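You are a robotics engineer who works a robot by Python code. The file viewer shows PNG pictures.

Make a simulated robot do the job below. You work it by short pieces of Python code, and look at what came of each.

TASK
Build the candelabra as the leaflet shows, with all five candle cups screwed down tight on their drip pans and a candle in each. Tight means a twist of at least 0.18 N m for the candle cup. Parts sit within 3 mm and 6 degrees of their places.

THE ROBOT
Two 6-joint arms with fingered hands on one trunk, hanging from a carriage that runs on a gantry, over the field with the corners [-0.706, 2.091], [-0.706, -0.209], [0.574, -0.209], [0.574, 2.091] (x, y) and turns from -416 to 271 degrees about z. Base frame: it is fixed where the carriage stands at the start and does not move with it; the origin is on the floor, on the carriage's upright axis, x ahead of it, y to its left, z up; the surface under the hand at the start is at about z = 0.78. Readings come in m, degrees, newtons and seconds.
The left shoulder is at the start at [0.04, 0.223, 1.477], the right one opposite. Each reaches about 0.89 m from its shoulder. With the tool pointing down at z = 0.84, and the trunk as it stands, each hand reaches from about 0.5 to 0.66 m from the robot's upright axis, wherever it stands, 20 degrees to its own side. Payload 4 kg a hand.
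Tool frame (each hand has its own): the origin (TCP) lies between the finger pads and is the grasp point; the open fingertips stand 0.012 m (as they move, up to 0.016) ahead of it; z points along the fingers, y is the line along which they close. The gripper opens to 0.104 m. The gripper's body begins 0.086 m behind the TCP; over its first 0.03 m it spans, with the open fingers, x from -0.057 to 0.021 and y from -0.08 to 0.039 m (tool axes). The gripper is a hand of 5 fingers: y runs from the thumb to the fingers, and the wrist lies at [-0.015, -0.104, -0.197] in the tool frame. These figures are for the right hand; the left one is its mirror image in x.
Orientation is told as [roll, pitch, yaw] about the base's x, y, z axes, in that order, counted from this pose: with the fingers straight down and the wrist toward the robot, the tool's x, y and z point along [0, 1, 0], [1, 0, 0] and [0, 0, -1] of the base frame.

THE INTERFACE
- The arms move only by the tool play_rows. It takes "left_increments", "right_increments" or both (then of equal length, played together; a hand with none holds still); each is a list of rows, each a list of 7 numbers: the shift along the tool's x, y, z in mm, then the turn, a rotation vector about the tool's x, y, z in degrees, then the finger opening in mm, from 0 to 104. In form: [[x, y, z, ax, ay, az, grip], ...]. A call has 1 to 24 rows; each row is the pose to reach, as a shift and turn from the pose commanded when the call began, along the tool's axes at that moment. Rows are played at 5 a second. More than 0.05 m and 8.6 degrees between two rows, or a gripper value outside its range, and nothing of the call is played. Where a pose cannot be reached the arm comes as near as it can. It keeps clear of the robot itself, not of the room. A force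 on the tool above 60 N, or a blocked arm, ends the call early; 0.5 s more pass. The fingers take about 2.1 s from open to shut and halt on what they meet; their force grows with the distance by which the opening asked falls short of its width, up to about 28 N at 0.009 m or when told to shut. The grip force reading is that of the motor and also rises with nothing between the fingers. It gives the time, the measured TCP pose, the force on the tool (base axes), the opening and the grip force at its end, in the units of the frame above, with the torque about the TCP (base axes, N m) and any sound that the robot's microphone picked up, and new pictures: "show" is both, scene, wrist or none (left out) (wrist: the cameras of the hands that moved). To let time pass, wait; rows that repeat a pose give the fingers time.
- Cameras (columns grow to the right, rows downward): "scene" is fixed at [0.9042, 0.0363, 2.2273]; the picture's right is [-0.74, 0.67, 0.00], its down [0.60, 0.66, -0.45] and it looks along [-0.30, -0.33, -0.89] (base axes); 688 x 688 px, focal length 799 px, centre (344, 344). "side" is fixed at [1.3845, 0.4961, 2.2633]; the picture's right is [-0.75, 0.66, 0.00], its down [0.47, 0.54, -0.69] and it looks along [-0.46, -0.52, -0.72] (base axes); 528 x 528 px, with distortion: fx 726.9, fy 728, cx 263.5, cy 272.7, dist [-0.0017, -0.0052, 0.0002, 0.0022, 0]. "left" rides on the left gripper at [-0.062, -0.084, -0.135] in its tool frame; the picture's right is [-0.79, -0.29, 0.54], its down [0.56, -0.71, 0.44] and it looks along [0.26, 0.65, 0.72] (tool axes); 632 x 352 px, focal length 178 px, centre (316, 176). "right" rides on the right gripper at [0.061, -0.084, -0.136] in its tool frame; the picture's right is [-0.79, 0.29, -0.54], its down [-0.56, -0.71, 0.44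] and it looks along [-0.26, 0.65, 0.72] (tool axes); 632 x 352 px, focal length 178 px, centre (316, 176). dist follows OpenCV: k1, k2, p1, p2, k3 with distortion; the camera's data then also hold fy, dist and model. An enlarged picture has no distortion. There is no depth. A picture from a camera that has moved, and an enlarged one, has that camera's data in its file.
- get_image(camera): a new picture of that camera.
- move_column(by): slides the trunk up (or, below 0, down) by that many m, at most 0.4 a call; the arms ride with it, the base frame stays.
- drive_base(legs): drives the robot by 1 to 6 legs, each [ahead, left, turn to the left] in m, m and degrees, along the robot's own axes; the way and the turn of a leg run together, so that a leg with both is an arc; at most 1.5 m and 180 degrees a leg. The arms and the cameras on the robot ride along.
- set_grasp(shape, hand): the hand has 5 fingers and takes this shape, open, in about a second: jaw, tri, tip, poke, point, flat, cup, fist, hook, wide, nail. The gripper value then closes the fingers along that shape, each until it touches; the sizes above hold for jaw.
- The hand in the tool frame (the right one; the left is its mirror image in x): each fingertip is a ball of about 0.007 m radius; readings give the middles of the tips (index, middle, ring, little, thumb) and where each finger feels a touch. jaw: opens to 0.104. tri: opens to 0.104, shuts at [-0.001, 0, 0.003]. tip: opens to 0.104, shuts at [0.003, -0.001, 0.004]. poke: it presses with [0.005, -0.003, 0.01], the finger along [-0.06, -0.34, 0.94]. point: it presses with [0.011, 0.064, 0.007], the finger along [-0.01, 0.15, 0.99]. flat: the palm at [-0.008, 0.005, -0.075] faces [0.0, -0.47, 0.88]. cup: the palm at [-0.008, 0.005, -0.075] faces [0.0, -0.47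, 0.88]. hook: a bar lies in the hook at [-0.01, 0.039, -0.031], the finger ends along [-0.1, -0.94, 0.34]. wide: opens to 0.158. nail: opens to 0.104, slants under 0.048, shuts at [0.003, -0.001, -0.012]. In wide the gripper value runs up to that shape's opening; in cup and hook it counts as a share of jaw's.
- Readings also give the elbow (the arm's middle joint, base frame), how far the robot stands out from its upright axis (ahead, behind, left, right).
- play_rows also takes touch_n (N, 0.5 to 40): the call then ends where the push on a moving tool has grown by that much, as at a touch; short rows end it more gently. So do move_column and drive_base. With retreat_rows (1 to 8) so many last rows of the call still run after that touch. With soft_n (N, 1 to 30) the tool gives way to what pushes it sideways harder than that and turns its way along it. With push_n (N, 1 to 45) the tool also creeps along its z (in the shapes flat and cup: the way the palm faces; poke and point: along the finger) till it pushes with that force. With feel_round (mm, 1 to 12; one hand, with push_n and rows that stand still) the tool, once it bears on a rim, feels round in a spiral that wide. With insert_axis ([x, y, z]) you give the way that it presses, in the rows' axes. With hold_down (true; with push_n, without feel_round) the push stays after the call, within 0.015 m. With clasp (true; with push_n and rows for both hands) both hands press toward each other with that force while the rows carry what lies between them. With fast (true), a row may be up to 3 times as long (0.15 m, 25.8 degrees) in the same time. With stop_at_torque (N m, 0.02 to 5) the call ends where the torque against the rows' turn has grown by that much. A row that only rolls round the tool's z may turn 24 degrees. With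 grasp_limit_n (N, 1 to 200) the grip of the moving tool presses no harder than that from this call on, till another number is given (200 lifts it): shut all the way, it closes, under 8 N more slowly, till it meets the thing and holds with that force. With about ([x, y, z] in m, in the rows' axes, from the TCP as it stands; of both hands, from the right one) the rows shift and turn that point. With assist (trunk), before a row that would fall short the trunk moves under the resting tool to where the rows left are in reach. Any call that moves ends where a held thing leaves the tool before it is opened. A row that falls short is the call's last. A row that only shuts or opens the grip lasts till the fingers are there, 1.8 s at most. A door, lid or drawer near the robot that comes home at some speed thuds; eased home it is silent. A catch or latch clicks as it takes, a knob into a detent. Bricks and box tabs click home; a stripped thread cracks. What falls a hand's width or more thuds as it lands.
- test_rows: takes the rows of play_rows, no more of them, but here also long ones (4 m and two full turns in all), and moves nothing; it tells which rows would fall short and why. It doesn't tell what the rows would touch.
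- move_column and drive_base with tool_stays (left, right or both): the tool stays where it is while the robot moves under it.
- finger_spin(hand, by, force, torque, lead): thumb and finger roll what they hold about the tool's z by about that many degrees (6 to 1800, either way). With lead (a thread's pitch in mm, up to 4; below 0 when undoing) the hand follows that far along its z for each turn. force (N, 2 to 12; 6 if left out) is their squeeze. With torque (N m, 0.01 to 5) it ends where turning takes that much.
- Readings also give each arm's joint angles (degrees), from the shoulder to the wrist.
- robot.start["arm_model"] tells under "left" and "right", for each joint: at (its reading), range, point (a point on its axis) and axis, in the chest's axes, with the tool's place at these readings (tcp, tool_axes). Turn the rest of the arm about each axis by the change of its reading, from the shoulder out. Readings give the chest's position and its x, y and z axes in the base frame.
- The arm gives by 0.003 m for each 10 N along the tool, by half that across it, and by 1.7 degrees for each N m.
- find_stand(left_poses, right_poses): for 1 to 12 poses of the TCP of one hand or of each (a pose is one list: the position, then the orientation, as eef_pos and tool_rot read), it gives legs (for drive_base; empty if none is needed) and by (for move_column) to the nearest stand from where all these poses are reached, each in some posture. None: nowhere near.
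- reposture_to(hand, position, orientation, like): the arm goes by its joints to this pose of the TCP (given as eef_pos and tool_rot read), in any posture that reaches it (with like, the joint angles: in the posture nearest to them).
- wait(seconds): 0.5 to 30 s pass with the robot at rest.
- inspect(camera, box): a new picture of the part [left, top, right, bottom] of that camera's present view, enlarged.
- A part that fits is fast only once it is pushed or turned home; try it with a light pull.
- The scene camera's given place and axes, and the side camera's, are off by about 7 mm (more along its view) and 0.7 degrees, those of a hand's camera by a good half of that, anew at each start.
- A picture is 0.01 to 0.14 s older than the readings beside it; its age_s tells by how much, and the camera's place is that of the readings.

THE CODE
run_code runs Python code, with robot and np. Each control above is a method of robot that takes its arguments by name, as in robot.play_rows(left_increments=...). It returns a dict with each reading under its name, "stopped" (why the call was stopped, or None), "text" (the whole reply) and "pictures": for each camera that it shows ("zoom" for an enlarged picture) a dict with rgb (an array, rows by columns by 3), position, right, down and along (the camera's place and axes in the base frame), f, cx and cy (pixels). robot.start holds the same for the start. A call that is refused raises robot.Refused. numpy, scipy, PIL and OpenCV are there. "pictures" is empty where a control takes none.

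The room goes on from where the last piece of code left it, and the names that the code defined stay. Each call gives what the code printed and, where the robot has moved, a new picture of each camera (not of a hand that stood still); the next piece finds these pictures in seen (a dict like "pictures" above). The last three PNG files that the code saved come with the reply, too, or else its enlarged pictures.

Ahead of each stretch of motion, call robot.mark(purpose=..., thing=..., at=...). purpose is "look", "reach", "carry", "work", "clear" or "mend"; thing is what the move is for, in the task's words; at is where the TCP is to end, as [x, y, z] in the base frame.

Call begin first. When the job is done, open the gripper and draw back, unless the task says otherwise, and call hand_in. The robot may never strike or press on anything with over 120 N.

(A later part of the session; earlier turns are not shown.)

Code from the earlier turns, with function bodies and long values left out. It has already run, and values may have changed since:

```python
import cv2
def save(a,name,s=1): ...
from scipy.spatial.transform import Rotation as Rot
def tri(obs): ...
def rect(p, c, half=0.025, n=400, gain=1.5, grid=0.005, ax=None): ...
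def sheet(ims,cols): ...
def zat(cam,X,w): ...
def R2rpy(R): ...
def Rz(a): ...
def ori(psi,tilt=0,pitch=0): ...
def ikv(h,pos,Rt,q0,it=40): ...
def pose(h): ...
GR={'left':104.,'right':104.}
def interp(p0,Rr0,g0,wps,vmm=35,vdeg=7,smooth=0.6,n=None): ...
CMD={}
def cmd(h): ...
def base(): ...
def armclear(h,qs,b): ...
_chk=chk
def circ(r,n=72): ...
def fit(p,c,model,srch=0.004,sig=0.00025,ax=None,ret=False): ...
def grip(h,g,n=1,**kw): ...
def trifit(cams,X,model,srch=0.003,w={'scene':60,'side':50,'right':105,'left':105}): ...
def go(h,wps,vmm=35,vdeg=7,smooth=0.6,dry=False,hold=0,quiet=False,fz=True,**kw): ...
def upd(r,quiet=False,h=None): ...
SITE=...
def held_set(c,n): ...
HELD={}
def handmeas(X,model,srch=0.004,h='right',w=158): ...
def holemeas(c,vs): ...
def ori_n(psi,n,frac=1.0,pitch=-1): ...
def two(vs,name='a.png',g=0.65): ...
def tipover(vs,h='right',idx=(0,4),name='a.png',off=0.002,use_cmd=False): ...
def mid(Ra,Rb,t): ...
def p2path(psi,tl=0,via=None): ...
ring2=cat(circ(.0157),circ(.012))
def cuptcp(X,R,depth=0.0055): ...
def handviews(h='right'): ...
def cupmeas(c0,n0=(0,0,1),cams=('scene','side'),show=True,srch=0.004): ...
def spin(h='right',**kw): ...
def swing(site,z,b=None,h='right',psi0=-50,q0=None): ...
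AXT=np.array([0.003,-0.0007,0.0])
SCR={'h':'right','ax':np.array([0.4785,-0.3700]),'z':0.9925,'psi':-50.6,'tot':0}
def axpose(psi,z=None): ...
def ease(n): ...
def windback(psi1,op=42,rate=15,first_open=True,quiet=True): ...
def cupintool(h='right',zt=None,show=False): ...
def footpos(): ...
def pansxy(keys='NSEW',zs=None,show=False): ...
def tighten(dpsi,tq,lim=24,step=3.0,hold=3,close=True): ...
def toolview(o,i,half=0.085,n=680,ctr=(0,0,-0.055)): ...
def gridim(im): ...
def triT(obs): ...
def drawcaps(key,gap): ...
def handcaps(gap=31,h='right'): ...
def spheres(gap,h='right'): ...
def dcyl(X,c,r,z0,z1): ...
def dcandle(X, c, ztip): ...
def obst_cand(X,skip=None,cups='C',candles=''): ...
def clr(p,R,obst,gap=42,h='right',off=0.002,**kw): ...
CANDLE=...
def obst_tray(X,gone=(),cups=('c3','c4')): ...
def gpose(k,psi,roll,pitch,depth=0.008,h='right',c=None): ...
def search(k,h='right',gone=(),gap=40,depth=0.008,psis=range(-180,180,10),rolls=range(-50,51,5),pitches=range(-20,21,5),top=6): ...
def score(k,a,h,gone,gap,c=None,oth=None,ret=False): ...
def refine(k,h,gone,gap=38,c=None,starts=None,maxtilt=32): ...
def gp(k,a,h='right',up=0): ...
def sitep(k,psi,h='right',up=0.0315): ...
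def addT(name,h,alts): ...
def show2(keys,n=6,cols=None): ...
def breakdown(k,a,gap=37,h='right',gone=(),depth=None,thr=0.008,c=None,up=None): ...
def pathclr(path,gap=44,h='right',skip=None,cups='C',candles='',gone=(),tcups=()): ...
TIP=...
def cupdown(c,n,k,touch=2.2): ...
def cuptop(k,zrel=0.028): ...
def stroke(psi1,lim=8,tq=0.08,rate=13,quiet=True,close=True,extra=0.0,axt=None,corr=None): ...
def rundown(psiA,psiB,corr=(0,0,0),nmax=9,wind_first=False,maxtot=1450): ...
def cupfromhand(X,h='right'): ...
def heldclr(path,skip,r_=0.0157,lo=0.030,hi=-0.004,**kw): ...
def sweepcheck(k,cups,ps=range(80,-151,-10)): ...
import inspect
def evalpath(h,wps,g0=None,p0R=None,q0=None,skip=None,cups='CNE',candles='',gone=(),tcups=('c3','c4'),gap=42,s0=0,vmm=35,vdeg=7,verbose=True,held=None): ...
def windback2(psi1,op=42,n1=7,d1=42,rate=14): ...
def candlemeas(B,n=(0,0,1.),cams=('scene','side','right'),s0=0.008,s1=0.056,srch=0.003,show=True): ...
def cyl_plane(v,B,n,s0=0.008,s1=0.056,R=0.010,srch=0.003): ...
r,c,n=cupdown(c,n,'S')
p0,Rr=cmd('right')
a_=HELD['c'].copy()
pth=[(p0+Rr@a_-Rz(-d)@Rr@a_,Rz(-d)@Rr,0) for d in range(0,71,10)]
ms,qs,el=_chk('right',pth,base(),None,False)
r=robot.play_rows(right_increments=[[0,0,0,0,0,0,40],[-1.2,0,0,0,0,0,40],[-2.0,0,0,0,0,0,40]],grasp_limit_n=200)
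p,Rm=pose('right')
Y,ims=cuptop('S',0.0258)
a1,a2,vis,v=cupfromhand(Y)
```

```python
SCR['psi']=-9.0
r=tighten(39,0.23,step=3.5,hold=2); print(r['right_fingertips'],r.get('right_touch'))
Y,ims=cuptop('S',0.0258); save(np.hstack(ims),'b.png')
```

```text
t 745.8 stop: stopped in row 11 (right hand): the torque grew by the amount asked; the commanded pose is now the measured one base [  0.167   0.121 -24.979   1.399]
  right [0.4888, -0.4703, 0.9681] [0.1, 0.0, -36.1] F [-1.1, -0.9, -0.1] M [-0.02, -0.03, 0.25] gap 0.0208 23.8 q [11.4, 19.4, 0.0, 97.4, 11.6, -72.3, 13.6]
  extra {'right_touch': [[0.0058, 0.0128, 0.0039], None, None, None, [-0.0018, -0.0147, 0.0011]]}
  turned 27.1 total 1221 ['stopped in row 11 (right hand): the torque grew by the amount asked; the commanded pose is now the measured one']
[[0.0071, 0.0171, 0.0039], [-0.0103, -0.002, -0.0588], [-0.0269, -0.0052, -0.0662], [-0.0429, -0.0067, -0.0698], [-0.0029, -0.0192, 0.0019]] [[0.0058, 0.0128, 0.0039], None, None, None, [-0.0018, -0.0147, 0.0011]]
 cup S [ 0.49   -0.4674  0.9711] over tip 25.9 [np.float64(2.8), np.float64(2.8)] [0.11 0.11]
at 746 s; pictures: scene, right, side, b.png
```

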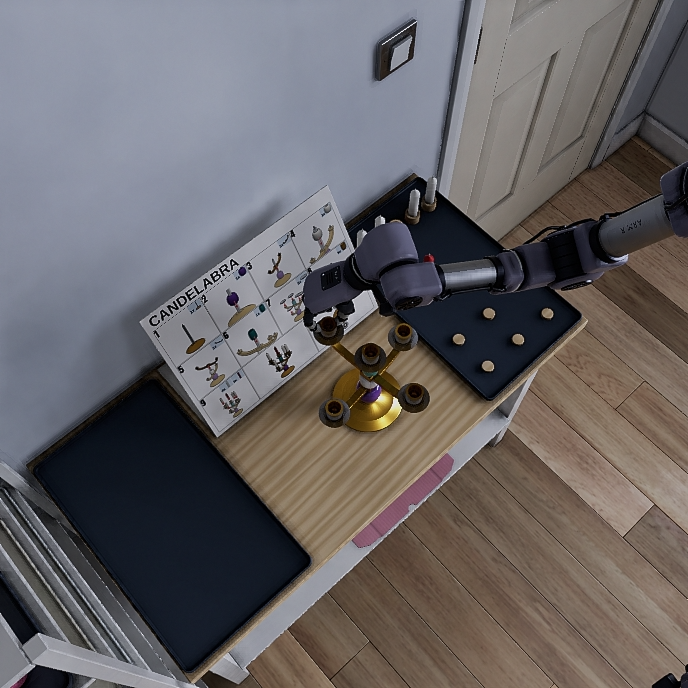

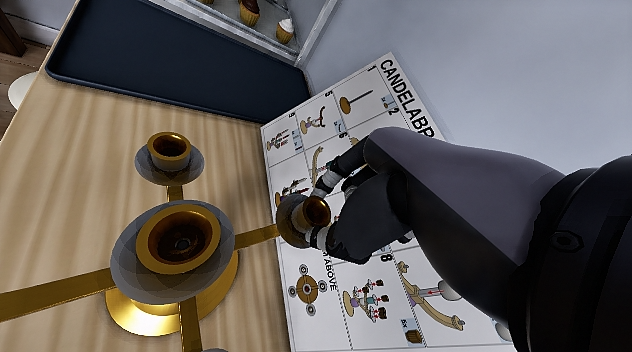

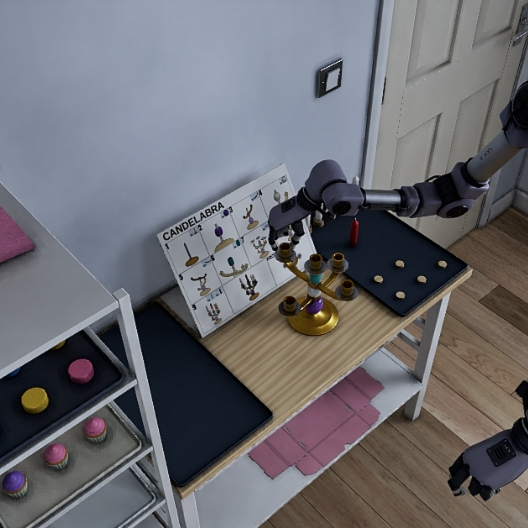

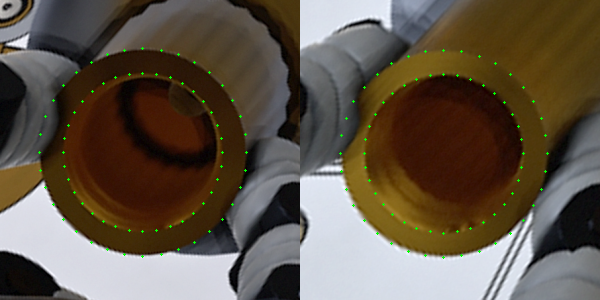

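```python
SITE['S']=np.array([0.4901,-0.4674,0.9365])
TOP={k:SITE[k]+[0,0,0.0355] for k in 'NSEW'}; TOP['C']=np.array([0.4785,-0.37,0.9954])
def reach_at(p,R,q0=None):
    pth=interp(*cmd('right'),42,[(p,R,42)]); ms,qs,el=_chk('right',pth,base(),q0,False); return ms[-1],qs[-1]
from scipy.optimize import minimize
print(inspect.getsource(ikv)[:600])
qref=np.array([-28.8,53.3,83.6,13.1,-37.2,74.5])
for k in ('w1','w2','w3','w4','red2'):
    o=[]
    for psi in range(-165,-29,15):
        R=ori(psi); p=np.array([*CANDLE[k],0.864])-R@AXT
        pth=interp(np.array([0.1665,-0.6165,0.864]),ori(-75),42,[(p,R,42),(p+[0,0,0.045],R,42,10)]); ms,qs,el=_chk('right',pth,base(),qref,False)
        b=clr(p,R,obst_tray,42,'right',gone=('red',k),cups=()); ac=armclear('right',qs[-6:],base())
        o.append((psi,min(ms[-7:]),int(b[0]*1000),int(ac['leaf']*1000)))
    print(k,o)
for s in 'EWSNC':
    o=[]
    for psi in range(-105,31,15):
        R=ori(psi); p=TOP[s]+[0,0,0.061]-R@AXT
        pth=interp(*cmd('right'),42,[(p+[0,0,0.035],R,42),(p,R,42,10)]); ms,qs,el=_chk('right',pth,base(),None,False)
        b=clr(p,R,obst_cand,42,'right',skip=s,cups='CNSEW',candles={'E':'','W':'E','S':'EW','N':'EWS','C':'EWSN'}[s])
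        o.append((psi,min(ms[-6:]),int(b[0]*1000)))
    print(s,o)
```

```text
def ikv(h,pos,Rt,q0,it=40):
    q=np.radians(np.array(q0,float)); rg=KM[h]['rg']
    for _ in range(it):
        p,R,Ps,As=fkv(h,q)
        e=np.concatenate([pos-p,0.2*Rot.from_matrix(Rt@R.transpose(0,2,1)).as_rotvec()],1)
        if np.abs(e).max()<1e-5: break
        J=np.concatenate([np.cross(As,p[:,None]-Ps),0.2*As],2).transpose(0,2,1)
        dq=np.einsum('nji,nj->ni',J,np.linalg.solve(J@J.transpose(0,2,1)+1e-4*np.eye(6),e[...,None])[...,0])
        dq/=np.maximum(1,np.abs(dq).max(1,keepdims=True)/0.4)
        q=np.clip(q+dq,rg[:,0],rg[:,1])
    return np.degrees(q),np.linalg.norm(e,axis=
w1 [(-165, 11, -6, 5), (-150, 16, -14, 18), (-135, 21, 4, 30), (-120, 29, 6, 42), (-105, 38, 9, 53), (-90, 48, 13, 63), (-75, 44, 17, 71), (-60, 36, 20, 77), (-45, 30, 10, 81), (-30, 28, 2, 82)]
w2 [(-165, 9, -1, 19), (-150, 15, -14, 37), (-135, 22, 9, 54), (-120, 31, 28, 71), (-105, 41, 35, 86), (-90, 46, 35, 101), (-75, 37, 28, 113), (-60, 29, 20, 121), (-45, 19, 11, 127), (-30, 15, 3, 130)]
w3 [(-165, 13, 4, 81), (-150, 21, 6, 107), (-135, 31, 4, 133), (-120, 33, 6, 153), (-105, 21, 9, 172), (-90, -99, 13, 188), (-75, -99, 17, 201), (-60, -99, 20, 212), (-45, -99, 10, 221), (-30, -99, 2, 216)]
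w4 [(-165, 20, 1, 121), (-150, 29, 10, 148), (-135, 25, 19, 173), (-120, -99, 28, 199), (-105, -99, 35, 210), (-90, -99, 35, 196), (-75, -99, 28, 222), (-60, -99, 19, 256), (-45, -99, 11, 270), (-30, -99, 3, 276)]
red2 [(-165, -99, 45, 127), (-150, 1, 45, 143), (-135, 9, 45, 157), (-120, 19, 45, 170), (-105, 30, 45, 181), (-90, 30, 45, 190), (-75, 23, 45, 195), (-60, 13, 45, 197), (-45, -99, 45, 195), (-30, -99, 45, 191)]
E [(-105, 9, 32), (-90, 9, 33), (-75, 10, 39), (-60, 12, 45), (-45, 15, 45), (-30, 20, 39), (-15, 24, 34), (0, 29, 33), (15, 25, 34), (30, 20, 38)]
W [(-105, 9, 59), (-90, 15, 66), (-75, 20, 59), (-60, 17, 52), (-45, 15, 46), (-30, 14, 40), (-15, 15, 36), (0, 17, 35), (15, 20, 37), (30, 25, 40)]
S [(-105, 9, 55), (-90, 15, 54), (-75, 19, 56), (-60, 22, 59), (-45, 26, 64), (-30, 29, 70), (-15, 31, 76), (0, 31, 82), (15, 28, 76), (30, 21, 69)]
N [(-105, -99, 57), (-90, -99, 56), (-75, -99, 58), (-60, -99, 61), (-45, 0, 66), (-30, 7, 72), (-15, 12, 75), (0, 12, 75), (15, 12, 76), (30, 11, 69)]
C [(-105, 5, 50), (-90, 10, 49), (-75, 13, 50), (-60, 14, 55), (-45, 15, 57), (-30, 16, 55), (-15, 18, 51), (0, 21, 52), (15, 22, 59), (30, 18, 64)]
at 746 s; pictures: none, as the robot has not moved
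```

```python
p0,Rr=pose('right')
robot.mark(purpose='clear',thing='candle cup',at=(p0+[0,0,0.035]).tolist())
r=grip('right',42,grasp_limit_n=200); CMD.pop('right',None); p0,Rr=cmd('right')
GONE=['red']
def cpose_(k,psi,z=0.864):
    R=ori(psi); return np.array([CANDLE[k][0]-0.0005,CANDLE[k][1]-0.001,z])-R@AXT,R
pc_,Rc_=cpose_('w2',-88)
wps=[(p0+[0,0,0.034],ori(-40),42,14),(p0+[-0.04,-0.012,0.04],ori(-48),42),(np.array([0.29,-0.56,0.955]),ori(-78),42),(pc_+[0.006,0.005,0.056],Rc_,42),(pc_+[0,0,0.03],Rc_,42,14),(pc_,Rc_,42,8)]
o,path,qs=evalpath('right',wps,42,skip='S',gap=42,gone=tuple(GONE),tcups=(),cups='CNEWS')
print([round(clr(p,R,obst_cand,42,'right',cups='CNEWS')[0]*1000) for p,R,g in path]); print([(round(b[0]*1000),b[1]) for b in [clr(p,R,obst_tray,42,'right',gone=tuple(GONE),cups=()) for p,R,g in path]])
assert o['m']>5 and o['tray'][0]>4
robot.mark(purpose='reach',thing='white candle',at=pc_.tolist())
r=go('right',wps)
def candle_in_tool(k,z=0.871):
    X=np.array([*CANDLE[k],z]); Y,vis,v=handmeas(X,circ(0.010,48),0.004,w=105); p,Rm=pose('right'); a=Rm.T@(Y-p); print(' shoulder in tool',(a*1000).round(1))
    save(np.hstack([vis,cv2.resize((255*(v['rgb']/255.)**0.7).astype(np.uint8),(539,300))]),'b.png'); return a
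a=candle_in_tool('w2')
```

```text
t 747.4 stop: None base [  0.167   0.121 -24.979   1.399]
  right [0.489, -0.4701, 0.9682] [0.1, 0.1, -36.5] F [-0.24, -0.29, -0.21] M [0.02, -0.01, -0.02] gap 0.0436 0.1 q [11.4, 19.2, 0.0, 97.4, 11.2, -72.5, 14.0]
  tips [[0.0081, 0.0273, 0.0034], [-0.0097, -0.0028, -0.048], [-0.0263, -0.0073, -0.0562], [-0.0424, -0.0087, -0.0616], [0.001, -0.0292, 0.0032]]
{'n': 20, 'm': 35, 'step': np.float64(8.1), 'travel': 232, 'cand': (np.float64(45.4), 'panC', 'tProx'), 'tray': (np.float64(6.2), 'w2', 'mMid'), 'arm': {'wall': 0.112, 'leaf': 0.099, 'cand': 0.078}}
[3, 3, 11, 18, 29, 53, 80, 109, 126, 145, 165, 174, 182, 181, 177, 172, 168, 164, 162, 161]
[(93, 'leaf'), (98, 'leaf'), (104, 'leaf'), (105, 'leaf'), (99, 'leaf'), (84, 'leaf'), (67, 'leaf'), (48, 'leaf'), (30, 'leaf'), (13, 'leaf'), (27, 'leaf'), (33, 'w1'), (28, 'w2'), (20, 'w2'), (16, 'w2'), (11, 'w2'), (8, 'w2'), (7, 'w2'), (7, 'w2'), (6, 'w2')]
t 751.7 stop: None base [  0.167   0.121 -24.979   1.399]
  right [0.2152, -0.6177, 0.8656] [0.0, 0.0, -87.8] F [0.2, 0.3, -0.2] M [0.0, 0.03, -0.01] gap 0.0434 0.1 q [-14.0, 43.8, 0.0, 81.8, 7.4, -54.4, 75.2]
  cmd [ 0.2159 -0.6168  0.8648]
 hand cam [ 0.219 -0.616  0.871] diff [-1. -2.  0.] score 3.3
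 shoulder in tool [ 3.8 -1.6 -5.4]
at 752 s; pictures: scene, right, side, b.png
```

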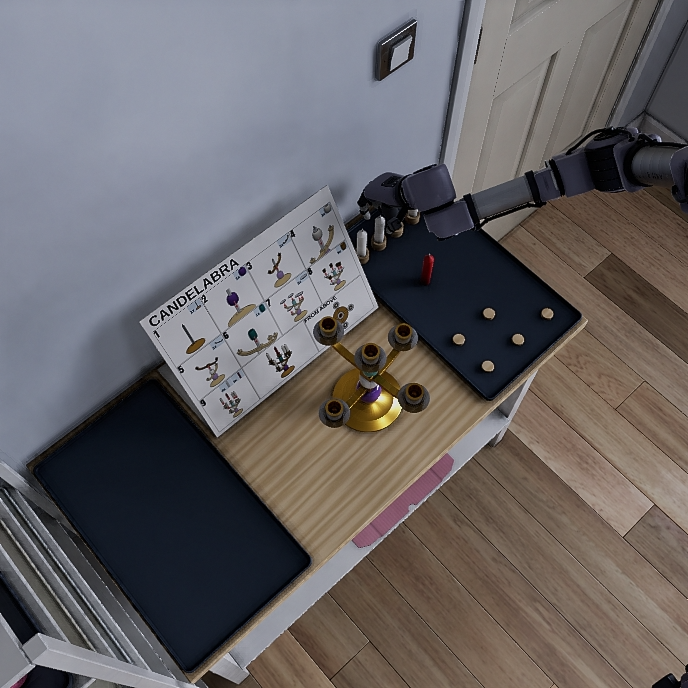

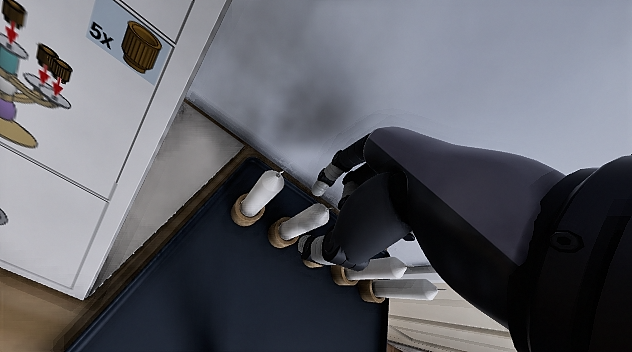

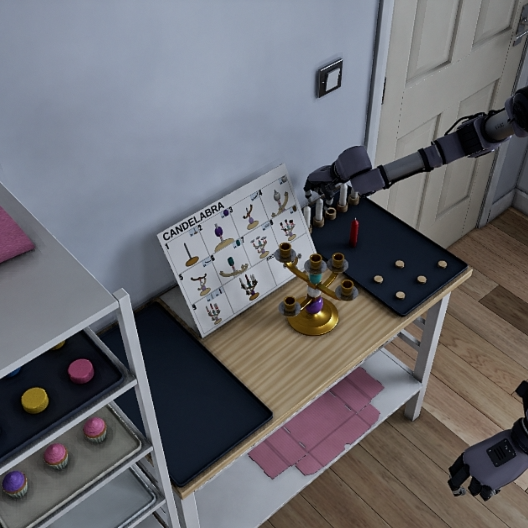

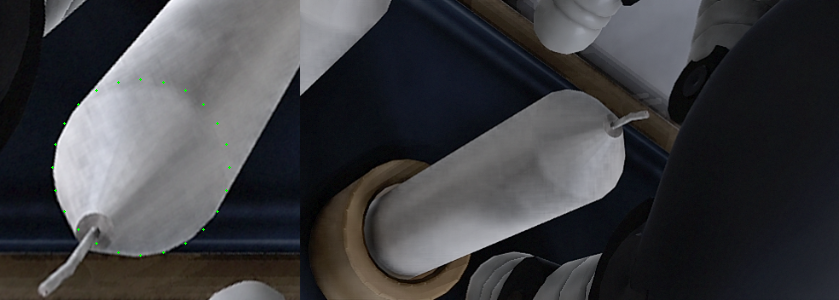

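```python
r=grip('right',0,grasp_limit_n=10)
def candleclr(path,skip,candles,s0=0,L=0.081):
    out=[]
    for p,R,g in path[s0:]:
        X=np.array([p-[0,0,0.001]+R@np.array([0.003,-0.0007,z]) for z in np.linspace(0,L,18)])
        d={**obst_cand(X,skip=None,cups='CNEWS',candles=candles),**obst_tray(X,tuple(GONE),())}
        d.pop('tray'); b=min((v.min()-0.010,k) for k,v in d.items()); out.append((int(b[0]*1000),b[1]))
    print(' candle clearance',out)
def hoverpose(s,psi,up=0.010,L=0.081):
    R=ori(psi); return TOP[s]+[0,0,up+L]-R@AXT,R
GONE=['red','w2']; p0,Rr=cmd('right'); pt,Rt=hoverpose('E',-40)
wps=[(p0+[0,0,0.012],Rr,0,6),(p0+[0,0,0.04],Rr,0,14),(p0+[0.012,0.03,0.085],ori(-84),0),(np.array([0.33,-0.49,1.05]),ori(-68),0),(np.array([0.44,-0.435,1.10]),ori(-54),0),(np.array([0.545,-0.385,1.095]),ori(-43),0),(pt+[0,-0.002,0.035],Rt,0,25),(pt,Rt,0,12)]
o,path,qs=evalpath('right',wps,0,gap=16,gone=tuple(GONE),tcups=(),cups='CNEWS'); candleclr(path,'E','')
```

```text
t 753.4 stop: None base [  0.167   0.121 -24.979   1.399]
  right [0.215, -0.6177, 0.8657] [0.0, 0.0, -87.8] F [0.04, -0.14, -0.1] M [-0.03, -0.02, -0.01] gap 0.0151 10.2 q [-14.1, 43.8, 0.0, 81.8, 7.4, -54.4, 75.3]
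  extra {'right_touch': [[0.006, 0.0078, 0.0041], None, None, None, [-0.0004, -0.0117, 0.0025]]}
  tips [[0.0076, 0.0119, 0.0039], [-0.0098, -0.0034, -0.0486], [-0.0261, -0.0074, -0.0569], [-0.0424, -0.0089, -0.0633], [-0.0012, -0.0171, 0.0036]]
{'n': 25, 'm': 13, 'step': np.float64(12.1), 'travel': 460, 'cand': (np.float64(59.9), 'cupC', 'tProx'), 'tray': (np.float64(31.4), 'w1', 'iDist'), 'arm': {'wall': 0.111, 'leaf': 0.1, 'cand': 0.109}}
 candle clearance [(-20, 'hw2'), (-20, 'hw2'), (-17, 'hw2'), (-5, 'hw2'), (12, 'hw2'), (26, 'w1'), (27, 'w1'), (44, 'w1'), (48, 'leaf'), (58, 'leaf'), (80, 'leaf'), (92, 'cupW'), (83, 'cupW'), (67, 'cupS'), (53, 'cupS'), (35, 'cupC'), (21, 'cupC'), (28, 'cupC'), (44, 'cupC'), (49, 'panC'), (37, 'cupE'), (23, 'cupE'), (11, 'cupE'), (1, 'cupE'), (-1, 'cupE')]
at 753 s; pictures: scene, right, side
```

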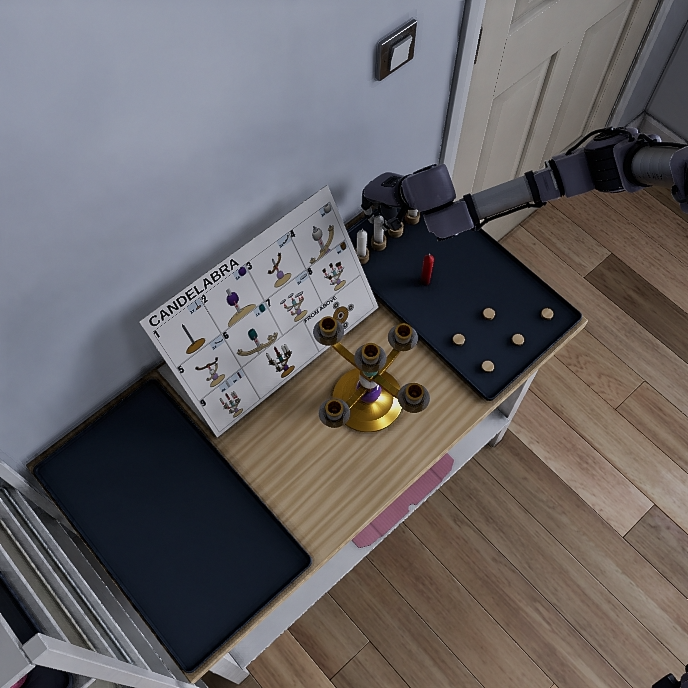

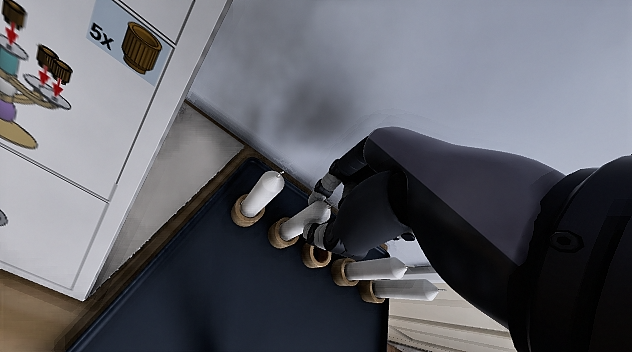

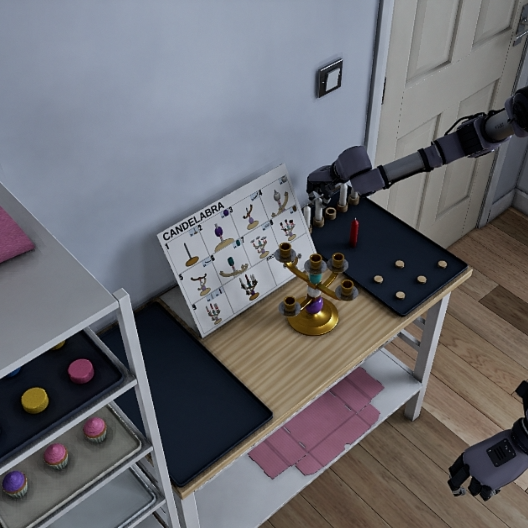

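```python
robot.mark(purpose='carry',thing='white candle',at=(pt-[0,0,0.03]).tolist())
r=go('right',wps,vmm=38)
B,n,vs=candlemeas(TOP['E']+[0,0,0.010],srch=0.004); two(vs[:2]); save(255*(vs[2]['rgb']/255.)**0.7,'c.png')
```

```text
t 758.7 stop: None base [  0.167   0.121 -24.979   1.399]
  right [0.5737, -0.3599, 1.0145] [-0.2, -0.1, -40.0] F [-0.8, 0.2, 0.3] M [0.03, -0.01, -0.04] gap 0.0124 10.0 q [19.8, -5.9, 0.0, 97.6, -14.9, -81.3, 12.6]
  extra {'right_touch': [[0.0056, 0.0091, 0.0042], None, None, None, [0.0002, -0.0097, 0.0035]]}
  cmd [ 0.574  -0.3597  1.0142]
 candle foot [ 0.573  -0.3577  0.933 ] lean (2.1, -37) fits [('scene', 7.06, -1.4, 0.3, 9.9), ('side', 4.93, -1.1, 0.7, 9.9), ('right', 5.04, -2.6, -1.5, 9.8)] res [ 0.02 -0.02 -0.  ]
at 759 s; pictures: scene, right, side, b.png, a.png, c.png
```

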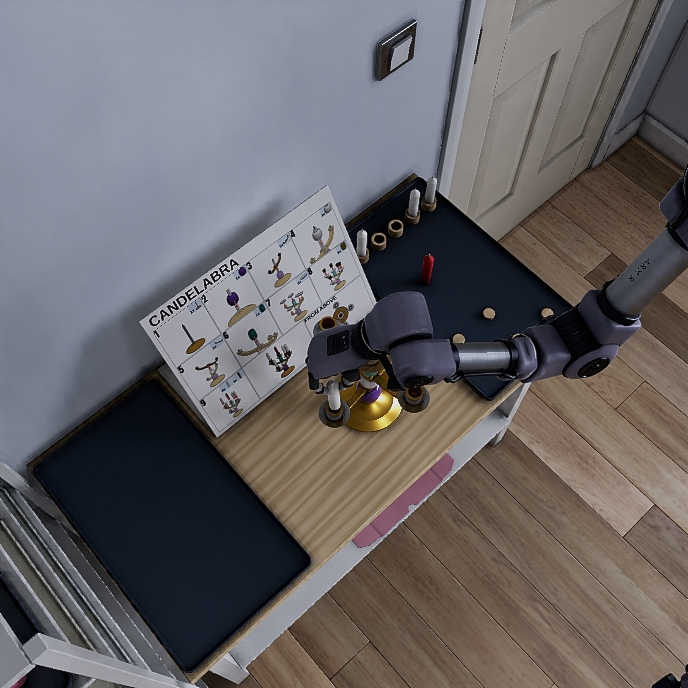

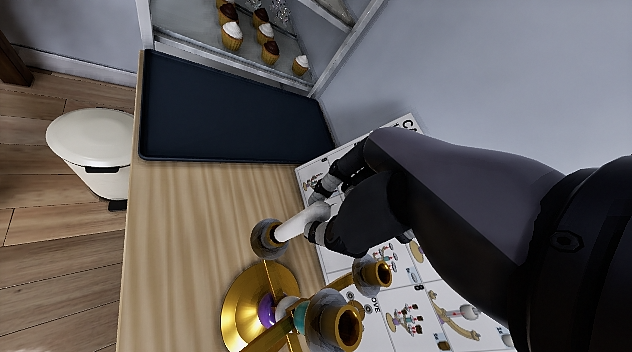

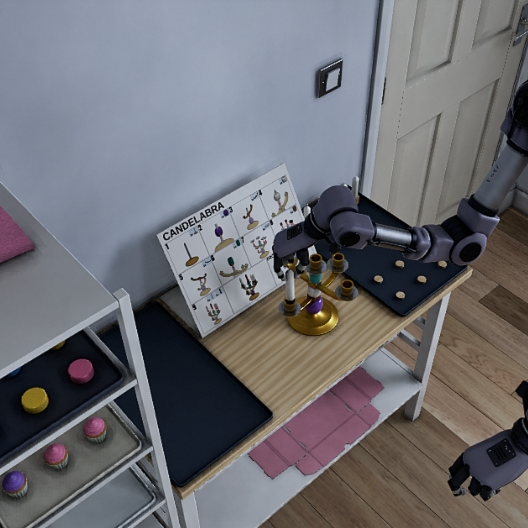

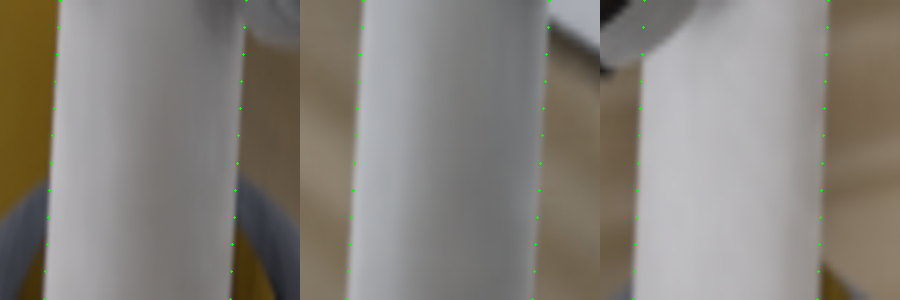

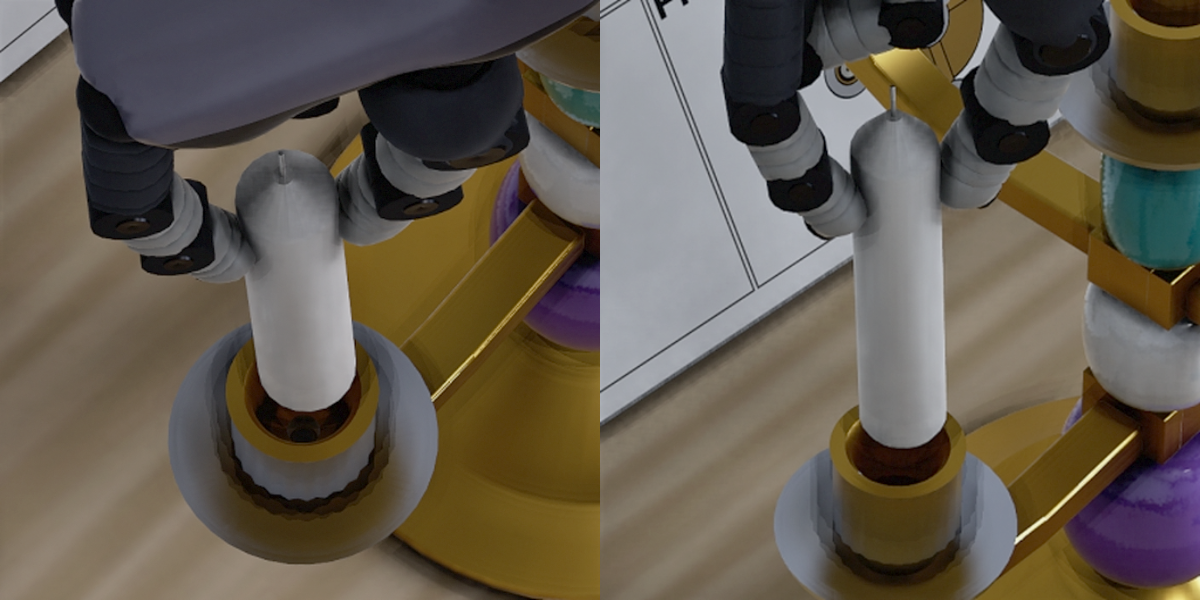

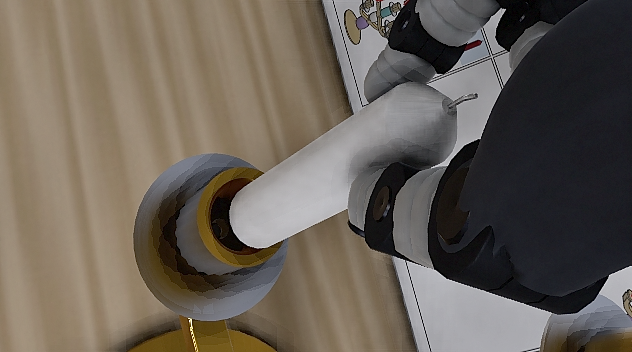

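```python
def footvscup(s,B,n):
    # cup mouth and candle foot, both seen by the fixed cameras; the hand camera's plane is shifted by its error on the mouth
    Y,ims=cuptop(s,TOP[s][2]-TIP[s][2]); v=zat('right',TOP[s],105); Yh,vis,sc=fit(v,np.r_[Y[:2],TOP[s][2]],ring2,0.004)
    obs,im2,vs2=trifit(('scene','side'),B,circ(0.010,48),0.003); F,e=tri(obs)
    print(' mouth by hand cam',Yh,round(sc,1),'foot by fixed cams',F,(e*1000).round(2)); save(np.hstack(ims+[vis]+im2),'c.png'); return Y,Yh,F
TIP['E']=np.array([0.5756,-0.3568,0.8975])
Y,Yh,F=footvscup('E',B,n)
```

```text
cup E [ 0.5754 -0.3565  0.9237] over tip 26.2 [np.float64(2.2), np.float64(2.6)] [0.14 0.14]
   scene [ 0.5734 -0.3571  0.933 ] 3.81
   side [ 0.5738 -0.3572  0.933 ] 3.16
 mouth by hand cam [ 0.5747 -0.3569  0.923 ] 2.5 foot by fixed cams [ 0.5734 -0.3574  0.9324] [0.19 0.19]
at 759 s; pictures: c.png
```

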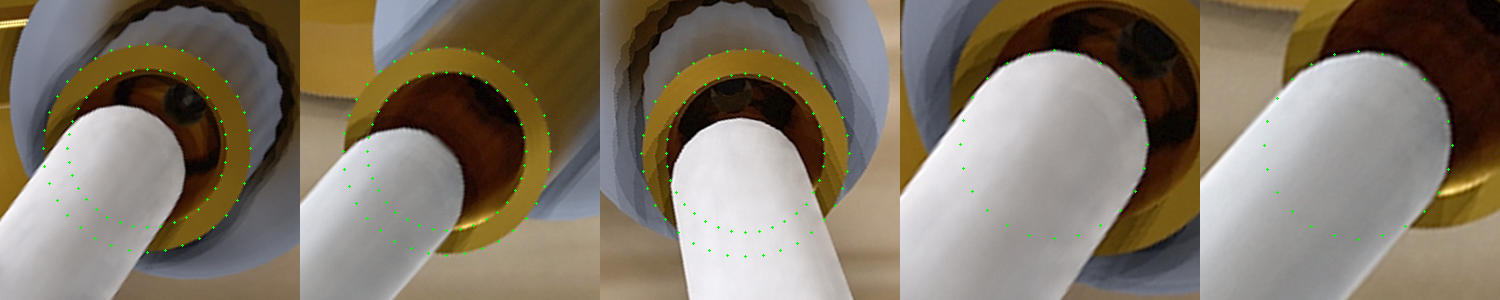

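```python
def candledown(s,F,n,Y,touch=4,depth=0.026):
    p0,Rr=cmd('right'); E=Rot.from_rotvec(np.cross(n,[0,0,1.])).as_matrix(); Rl=E@Rr
    def at(z): return np.r_[Y[:2],z]+E@(p0-F)
    HELD.update(foot=Rr.T@(F-p0))
    r=go('right',[(at(Y[2]+0.004),Rl,0,4),(at(Y[2]-0.004),Rl,0,4),(at(Y[2]-depth),Rl,0,4)],touch_n=touch,smooth=0.3,vdeg=2)
    p,Rm=cmd('right'); f=p+Rm@HELD['foot']; print(' foot depth by command %.1f mm'%((Y[2]-f[2])*1000),r['right_fingertips'][0],r['right_fingertips'][4]); return r,f
r,f=candledown('E',np.array([0.5735,-0.3573,0.9325]),n,Y)
B2,n2,vs=candlemeas(np.r_[Y[:2],f[2]],s0=0.026,s1=0.06); two(vs[:2])
```

```text
t 761.3 stop: stopped in row 10 (right hand): the force on the tool changed by as much as was asked; the commanded pose now lies on the row's line, as far along as the tool got base [  0.167   0.12  -24.979   1.399]
  right [0.5742, -0.3577, 0.9839] [0.3, -1.8, -40.0] F [0.1, 0.1, 1.7] M [0.02, -0.02, 0.0] gap 0.0153 10.0 q [16.6, -6.1, 0.0, 95.5, -15.5, -74.2, 14.0]
  extra {'right_touch': [[0.0052, 0.0076, 0.0043], None, None, None, [0.0011, -0.0106, 0.003]]}
  cmd [ 0.5736 -0.3571  0.9839]
 foot depth by command 21.5 mm [0.0068, 0.0124, 0.0034] [-0.0002, -0.0161, 0.0033]
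 candle foot [ 0.5752 -0.356   0.9022] lean (0.8, 54) fits [('scene', 6.41, -0.6, -0.7, 9.9), ('side', 5.05, -0.4, -0.4, 9.9), ('right', 4.59, 0.2, 0.6, 10.0)] res [ 0.07 -0.06 -0.  ]
at 761 s; pictures: scene, right, side, b.png, a.png
```

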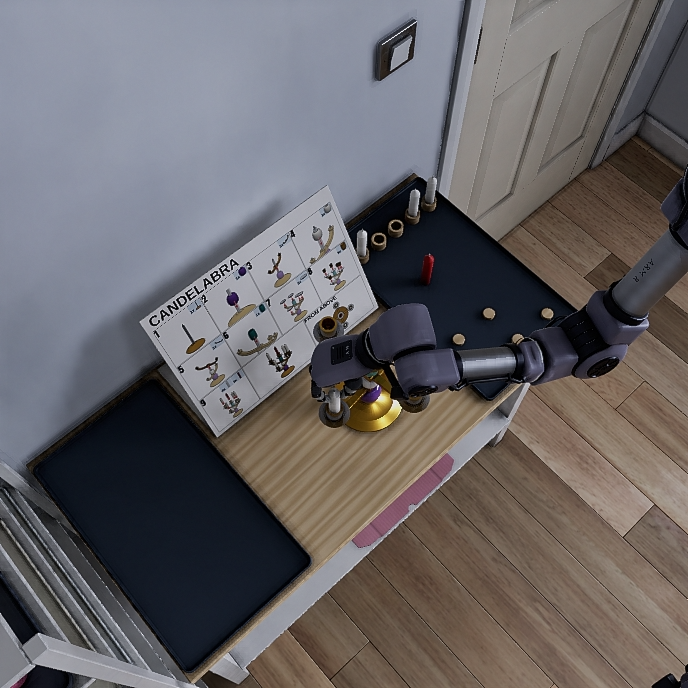

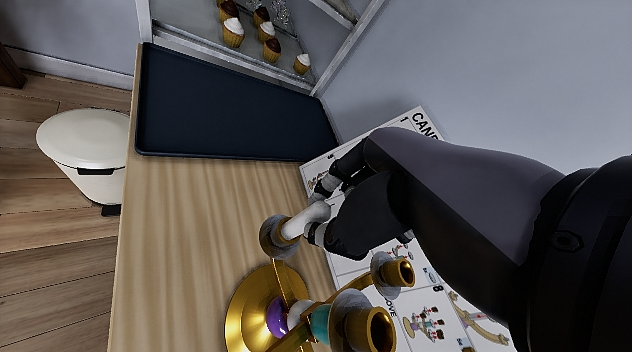

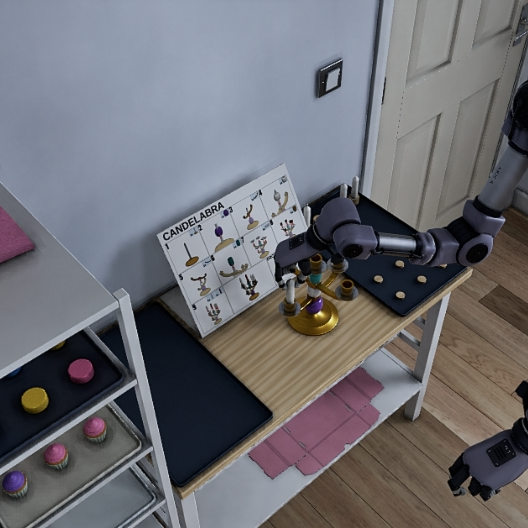

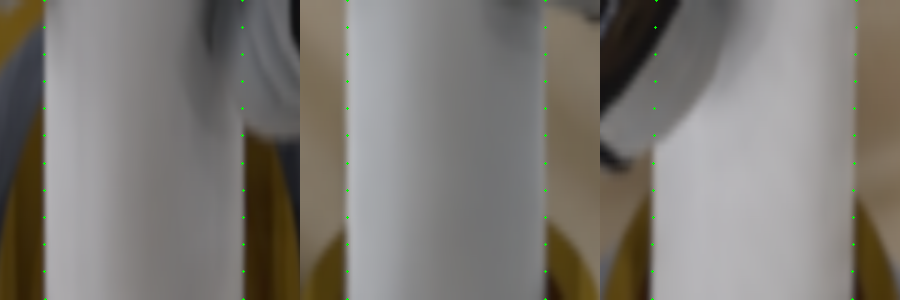

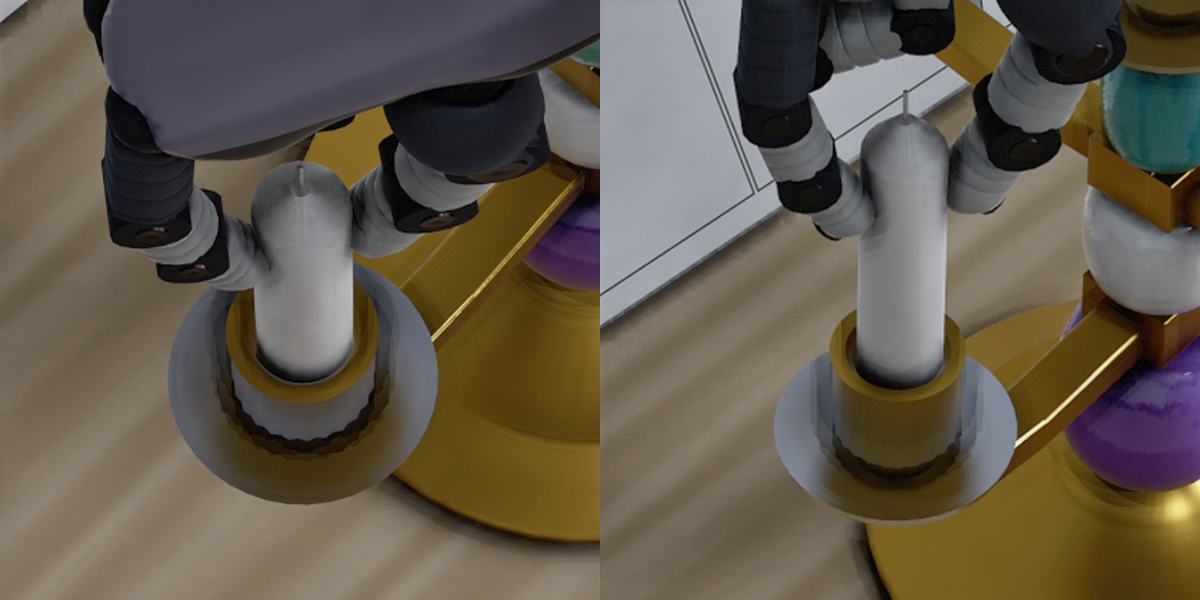

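```python
ims=[]
for s in 'WS':
    v=zat('scene',TOP[s]-[0,0,0.01],36)
    for d in (0.019,0.021,0.023,0.025):
        im=rect(v,TOP[s]-[0,0,d]+[0,0,0.0004],0.016,300,gain=3.5,grid=0)
        for rr in (0.003,0.0103): cv2.circle(im,(150,150),int(rr/0.016*150),(0,255,0),1)
        ims.append(im)
save(sheet(ims,4),'b.png')
```

```text
at 761 s; pictures: b.png
```

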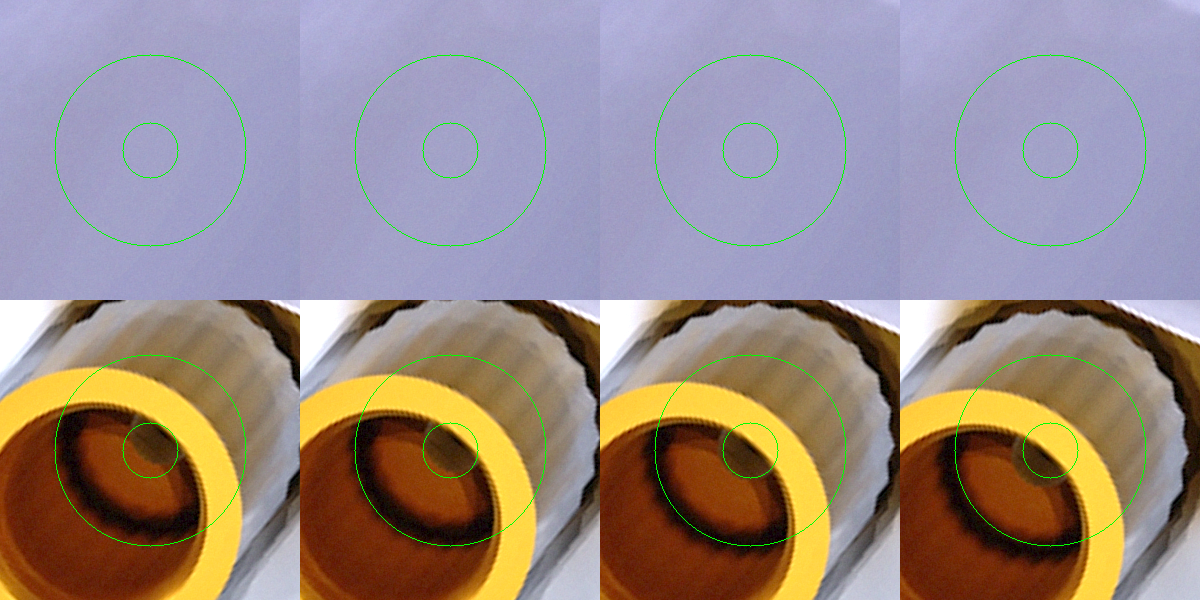

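```python
def obst_cand(X,skip=None,cups='C',candles=''):
    d={}
    for k in 'CNSEW':
        s=SITE[k]
        if k!=skip:
            d['pan'+k]=dcyl(X,s,0.028,s[2],s[2]+0.0075)
            if k in cups: d['cup'+k]=dcyl(X,s,0.0157,s[2],s[2]+0.036)
            if k in candles: d['candle'+k]=dcandle(X,s,s[2]+0.111)
    return d
def prclr(path,gap,candles):
    print(' cand',[(round(b[0]*1000),b[1][-1]) for b in [clr(p,R,obst_cand,gap,'right',cups='CNEWS',candles=candles) for p,R,g in path]])
    print(' tray',[(round(b[0]*1000),b[1]) for b in [clr(p,R,obst_tray,gap,'right',gone=tuple(GONE),cups=()) for p,R,g in path]])
p0,Rr=cmd('right'); pc_,Rc_=cpose_('w1',-80)
wps=[(p0+[0,0,0.02],Rr,42,10),(p0+[0,0,0.056],Rr,42,16),(np.array([0.52,-0.385,1.055]),ori(-47),42),(np.array([0.41,-0.44,1.04]),ori(-60),42),(np.array([0.285,-0.545,0.95]),ori(-76),42),(pc_+[-0.001,0.008,0.056],Rc_,42),(pc_+[0,0,0.03],Rc_,42,14),(pc_,Rc_,42,8)]
o,path,qs=evalpath('right',wps,42,gap=42,gone=tuple(GONE),tcups=(),cups='CNEWS',candles='E',vmm=38); prclr(path,42,'E')
```

```text
{'n': 24, 'm': 16, 'step': np.float64(7.9), 'travel': 338, 'cand': (np.float64(7.6), 'candleE', 'mMid'), 'tray': (np.float64(6.3), 'w1', 'mMid'), 'arm': {'wall': 0.108, 'leaf': 0.065, 'cand': 0.084}}
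 cand [(8, 'E'), (8, 'E'), (12, 'E'), (17, 'E'), (24, 'E'), (34, 'E'), (42, 'C'), (40, 'C'), (48, 'C'), (63, 'S'), (72, 'S'), (90, 'W'), (97, 'W'), (115, 'W'), (136, 'W'), (158, 'W'), (163, 'W'), (163, 'W'), (158, 'W'), (152, 'W'), (148, 'W'), (143, 'W'), (140, 'W'), (139, 'W')]
 tray [(190, 'tray'), (197, 'tray'), (209, 'tray'), (217, 'leaf'), (222, 'leaf'), (219, 'leaf'), (209, 'leaf'), (195, 'leaf'), (179, 'leaf'), (160, 'leaf'), (136, 'leaf'), (109, 'leaf'), (81, 'leaf'), (53, 'leaf'), (27, 'leaf'), (20, 'leaf'), (25, 'w1'), (18, 'w1'), (17, 'w1'), (12, 'w1'), (8, 'w1'), (8, 'w1'), (8, 'w1'), (6, 'w1')]
at 761 s; pictures: none, as the robot has not moved
```

```python
robot.mark(purpose='clear',thing='white candle',at=(p0+[0,0,0.056]).tolist())
r=grip('right',42,grasp_limit_n=200)
wps[4]=(np.array([0.278,-0.535,0.952]),ori(-76),42)
robot.mark(purpose='reach',thing='white candle',at=pc_.tolist())
r=go('right',wps,vmm=38)
a=candle_in_tool('w1')
B2,n2,vs=candlemeas(np.r_[TOP['E'][:2],0.902],cams=('scene','side'),s0=0.026,s1=0.075,show=False); two(vs)
obs,ims,vs2=trifit(('scene','side'),np.r_[TOP['E'][:2],0.902+0.088],circ(0.010,48),0.004); print(tri(obs)); save(np.hstack(ims),'c.png')
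```

```text
t 762.9 stop: None base [  0.167   0.121 -24.979   1.399]
  right [0.5741, -0.3574, 0.9834] [0.3, -1.8, -40.0] F [-0.02, 0.17, 0.56] M [-0.03, -0.01, -0.03] gap 0.0415 0.1 q [16.6, -6.2, 0.0, 95.5, -15.5, -74.2, 14.0]
  tips [[0.008, 0.0276, 0.0041], [-0.0092, -0.0038, -0.0482], [-0.0261, -0.0064, -0.0568], [-0.0414, -0.0097, -0.0618], [0.0001, -0.0284, 0.0024]]
t 768.2 stop: None base [  0.167   0.121 -24.979   1.399]
  right [0.2674, -0.6171, 0.8648] [0.1, -0.4, -79.8] F [0.4, 0.7, 0.0] M [0.01, 0.02, 0.03] gap 0.0416 0.1 q [-6.6, 39.1, 0.0, 78.9, 6.3, -52.7, 63.3]
  cmd [ 0.2669 -0.6164  0.8642]
 hand cam [ 0.2696 -0.6145  0.871 ] diff [-0.4 -0.5  0. ] score 3.1
 shoulder in tool [ 2.6 -2.1 -6.2]
 candle foot [ 0.5727 -0.3589  0.902 ] lean (0.0, 0) fits [('scene', 7.5, -0.9, -0.9, 9.9), ('side', 5.39, -0.7, -0.7, 9.9)] res [ 0. -0.]
   scene [ 0.5747 -0.3564  0.99  ] 3.5
   side [ 0.5742 -0.3573  0.99  ] 2.63
(array([ 0.5753, -0.3559,  0.9919]), array([0.0001, 0.0001]))
at 768 s; pictures: scene, right, side, b.png, a.png, c.png
```

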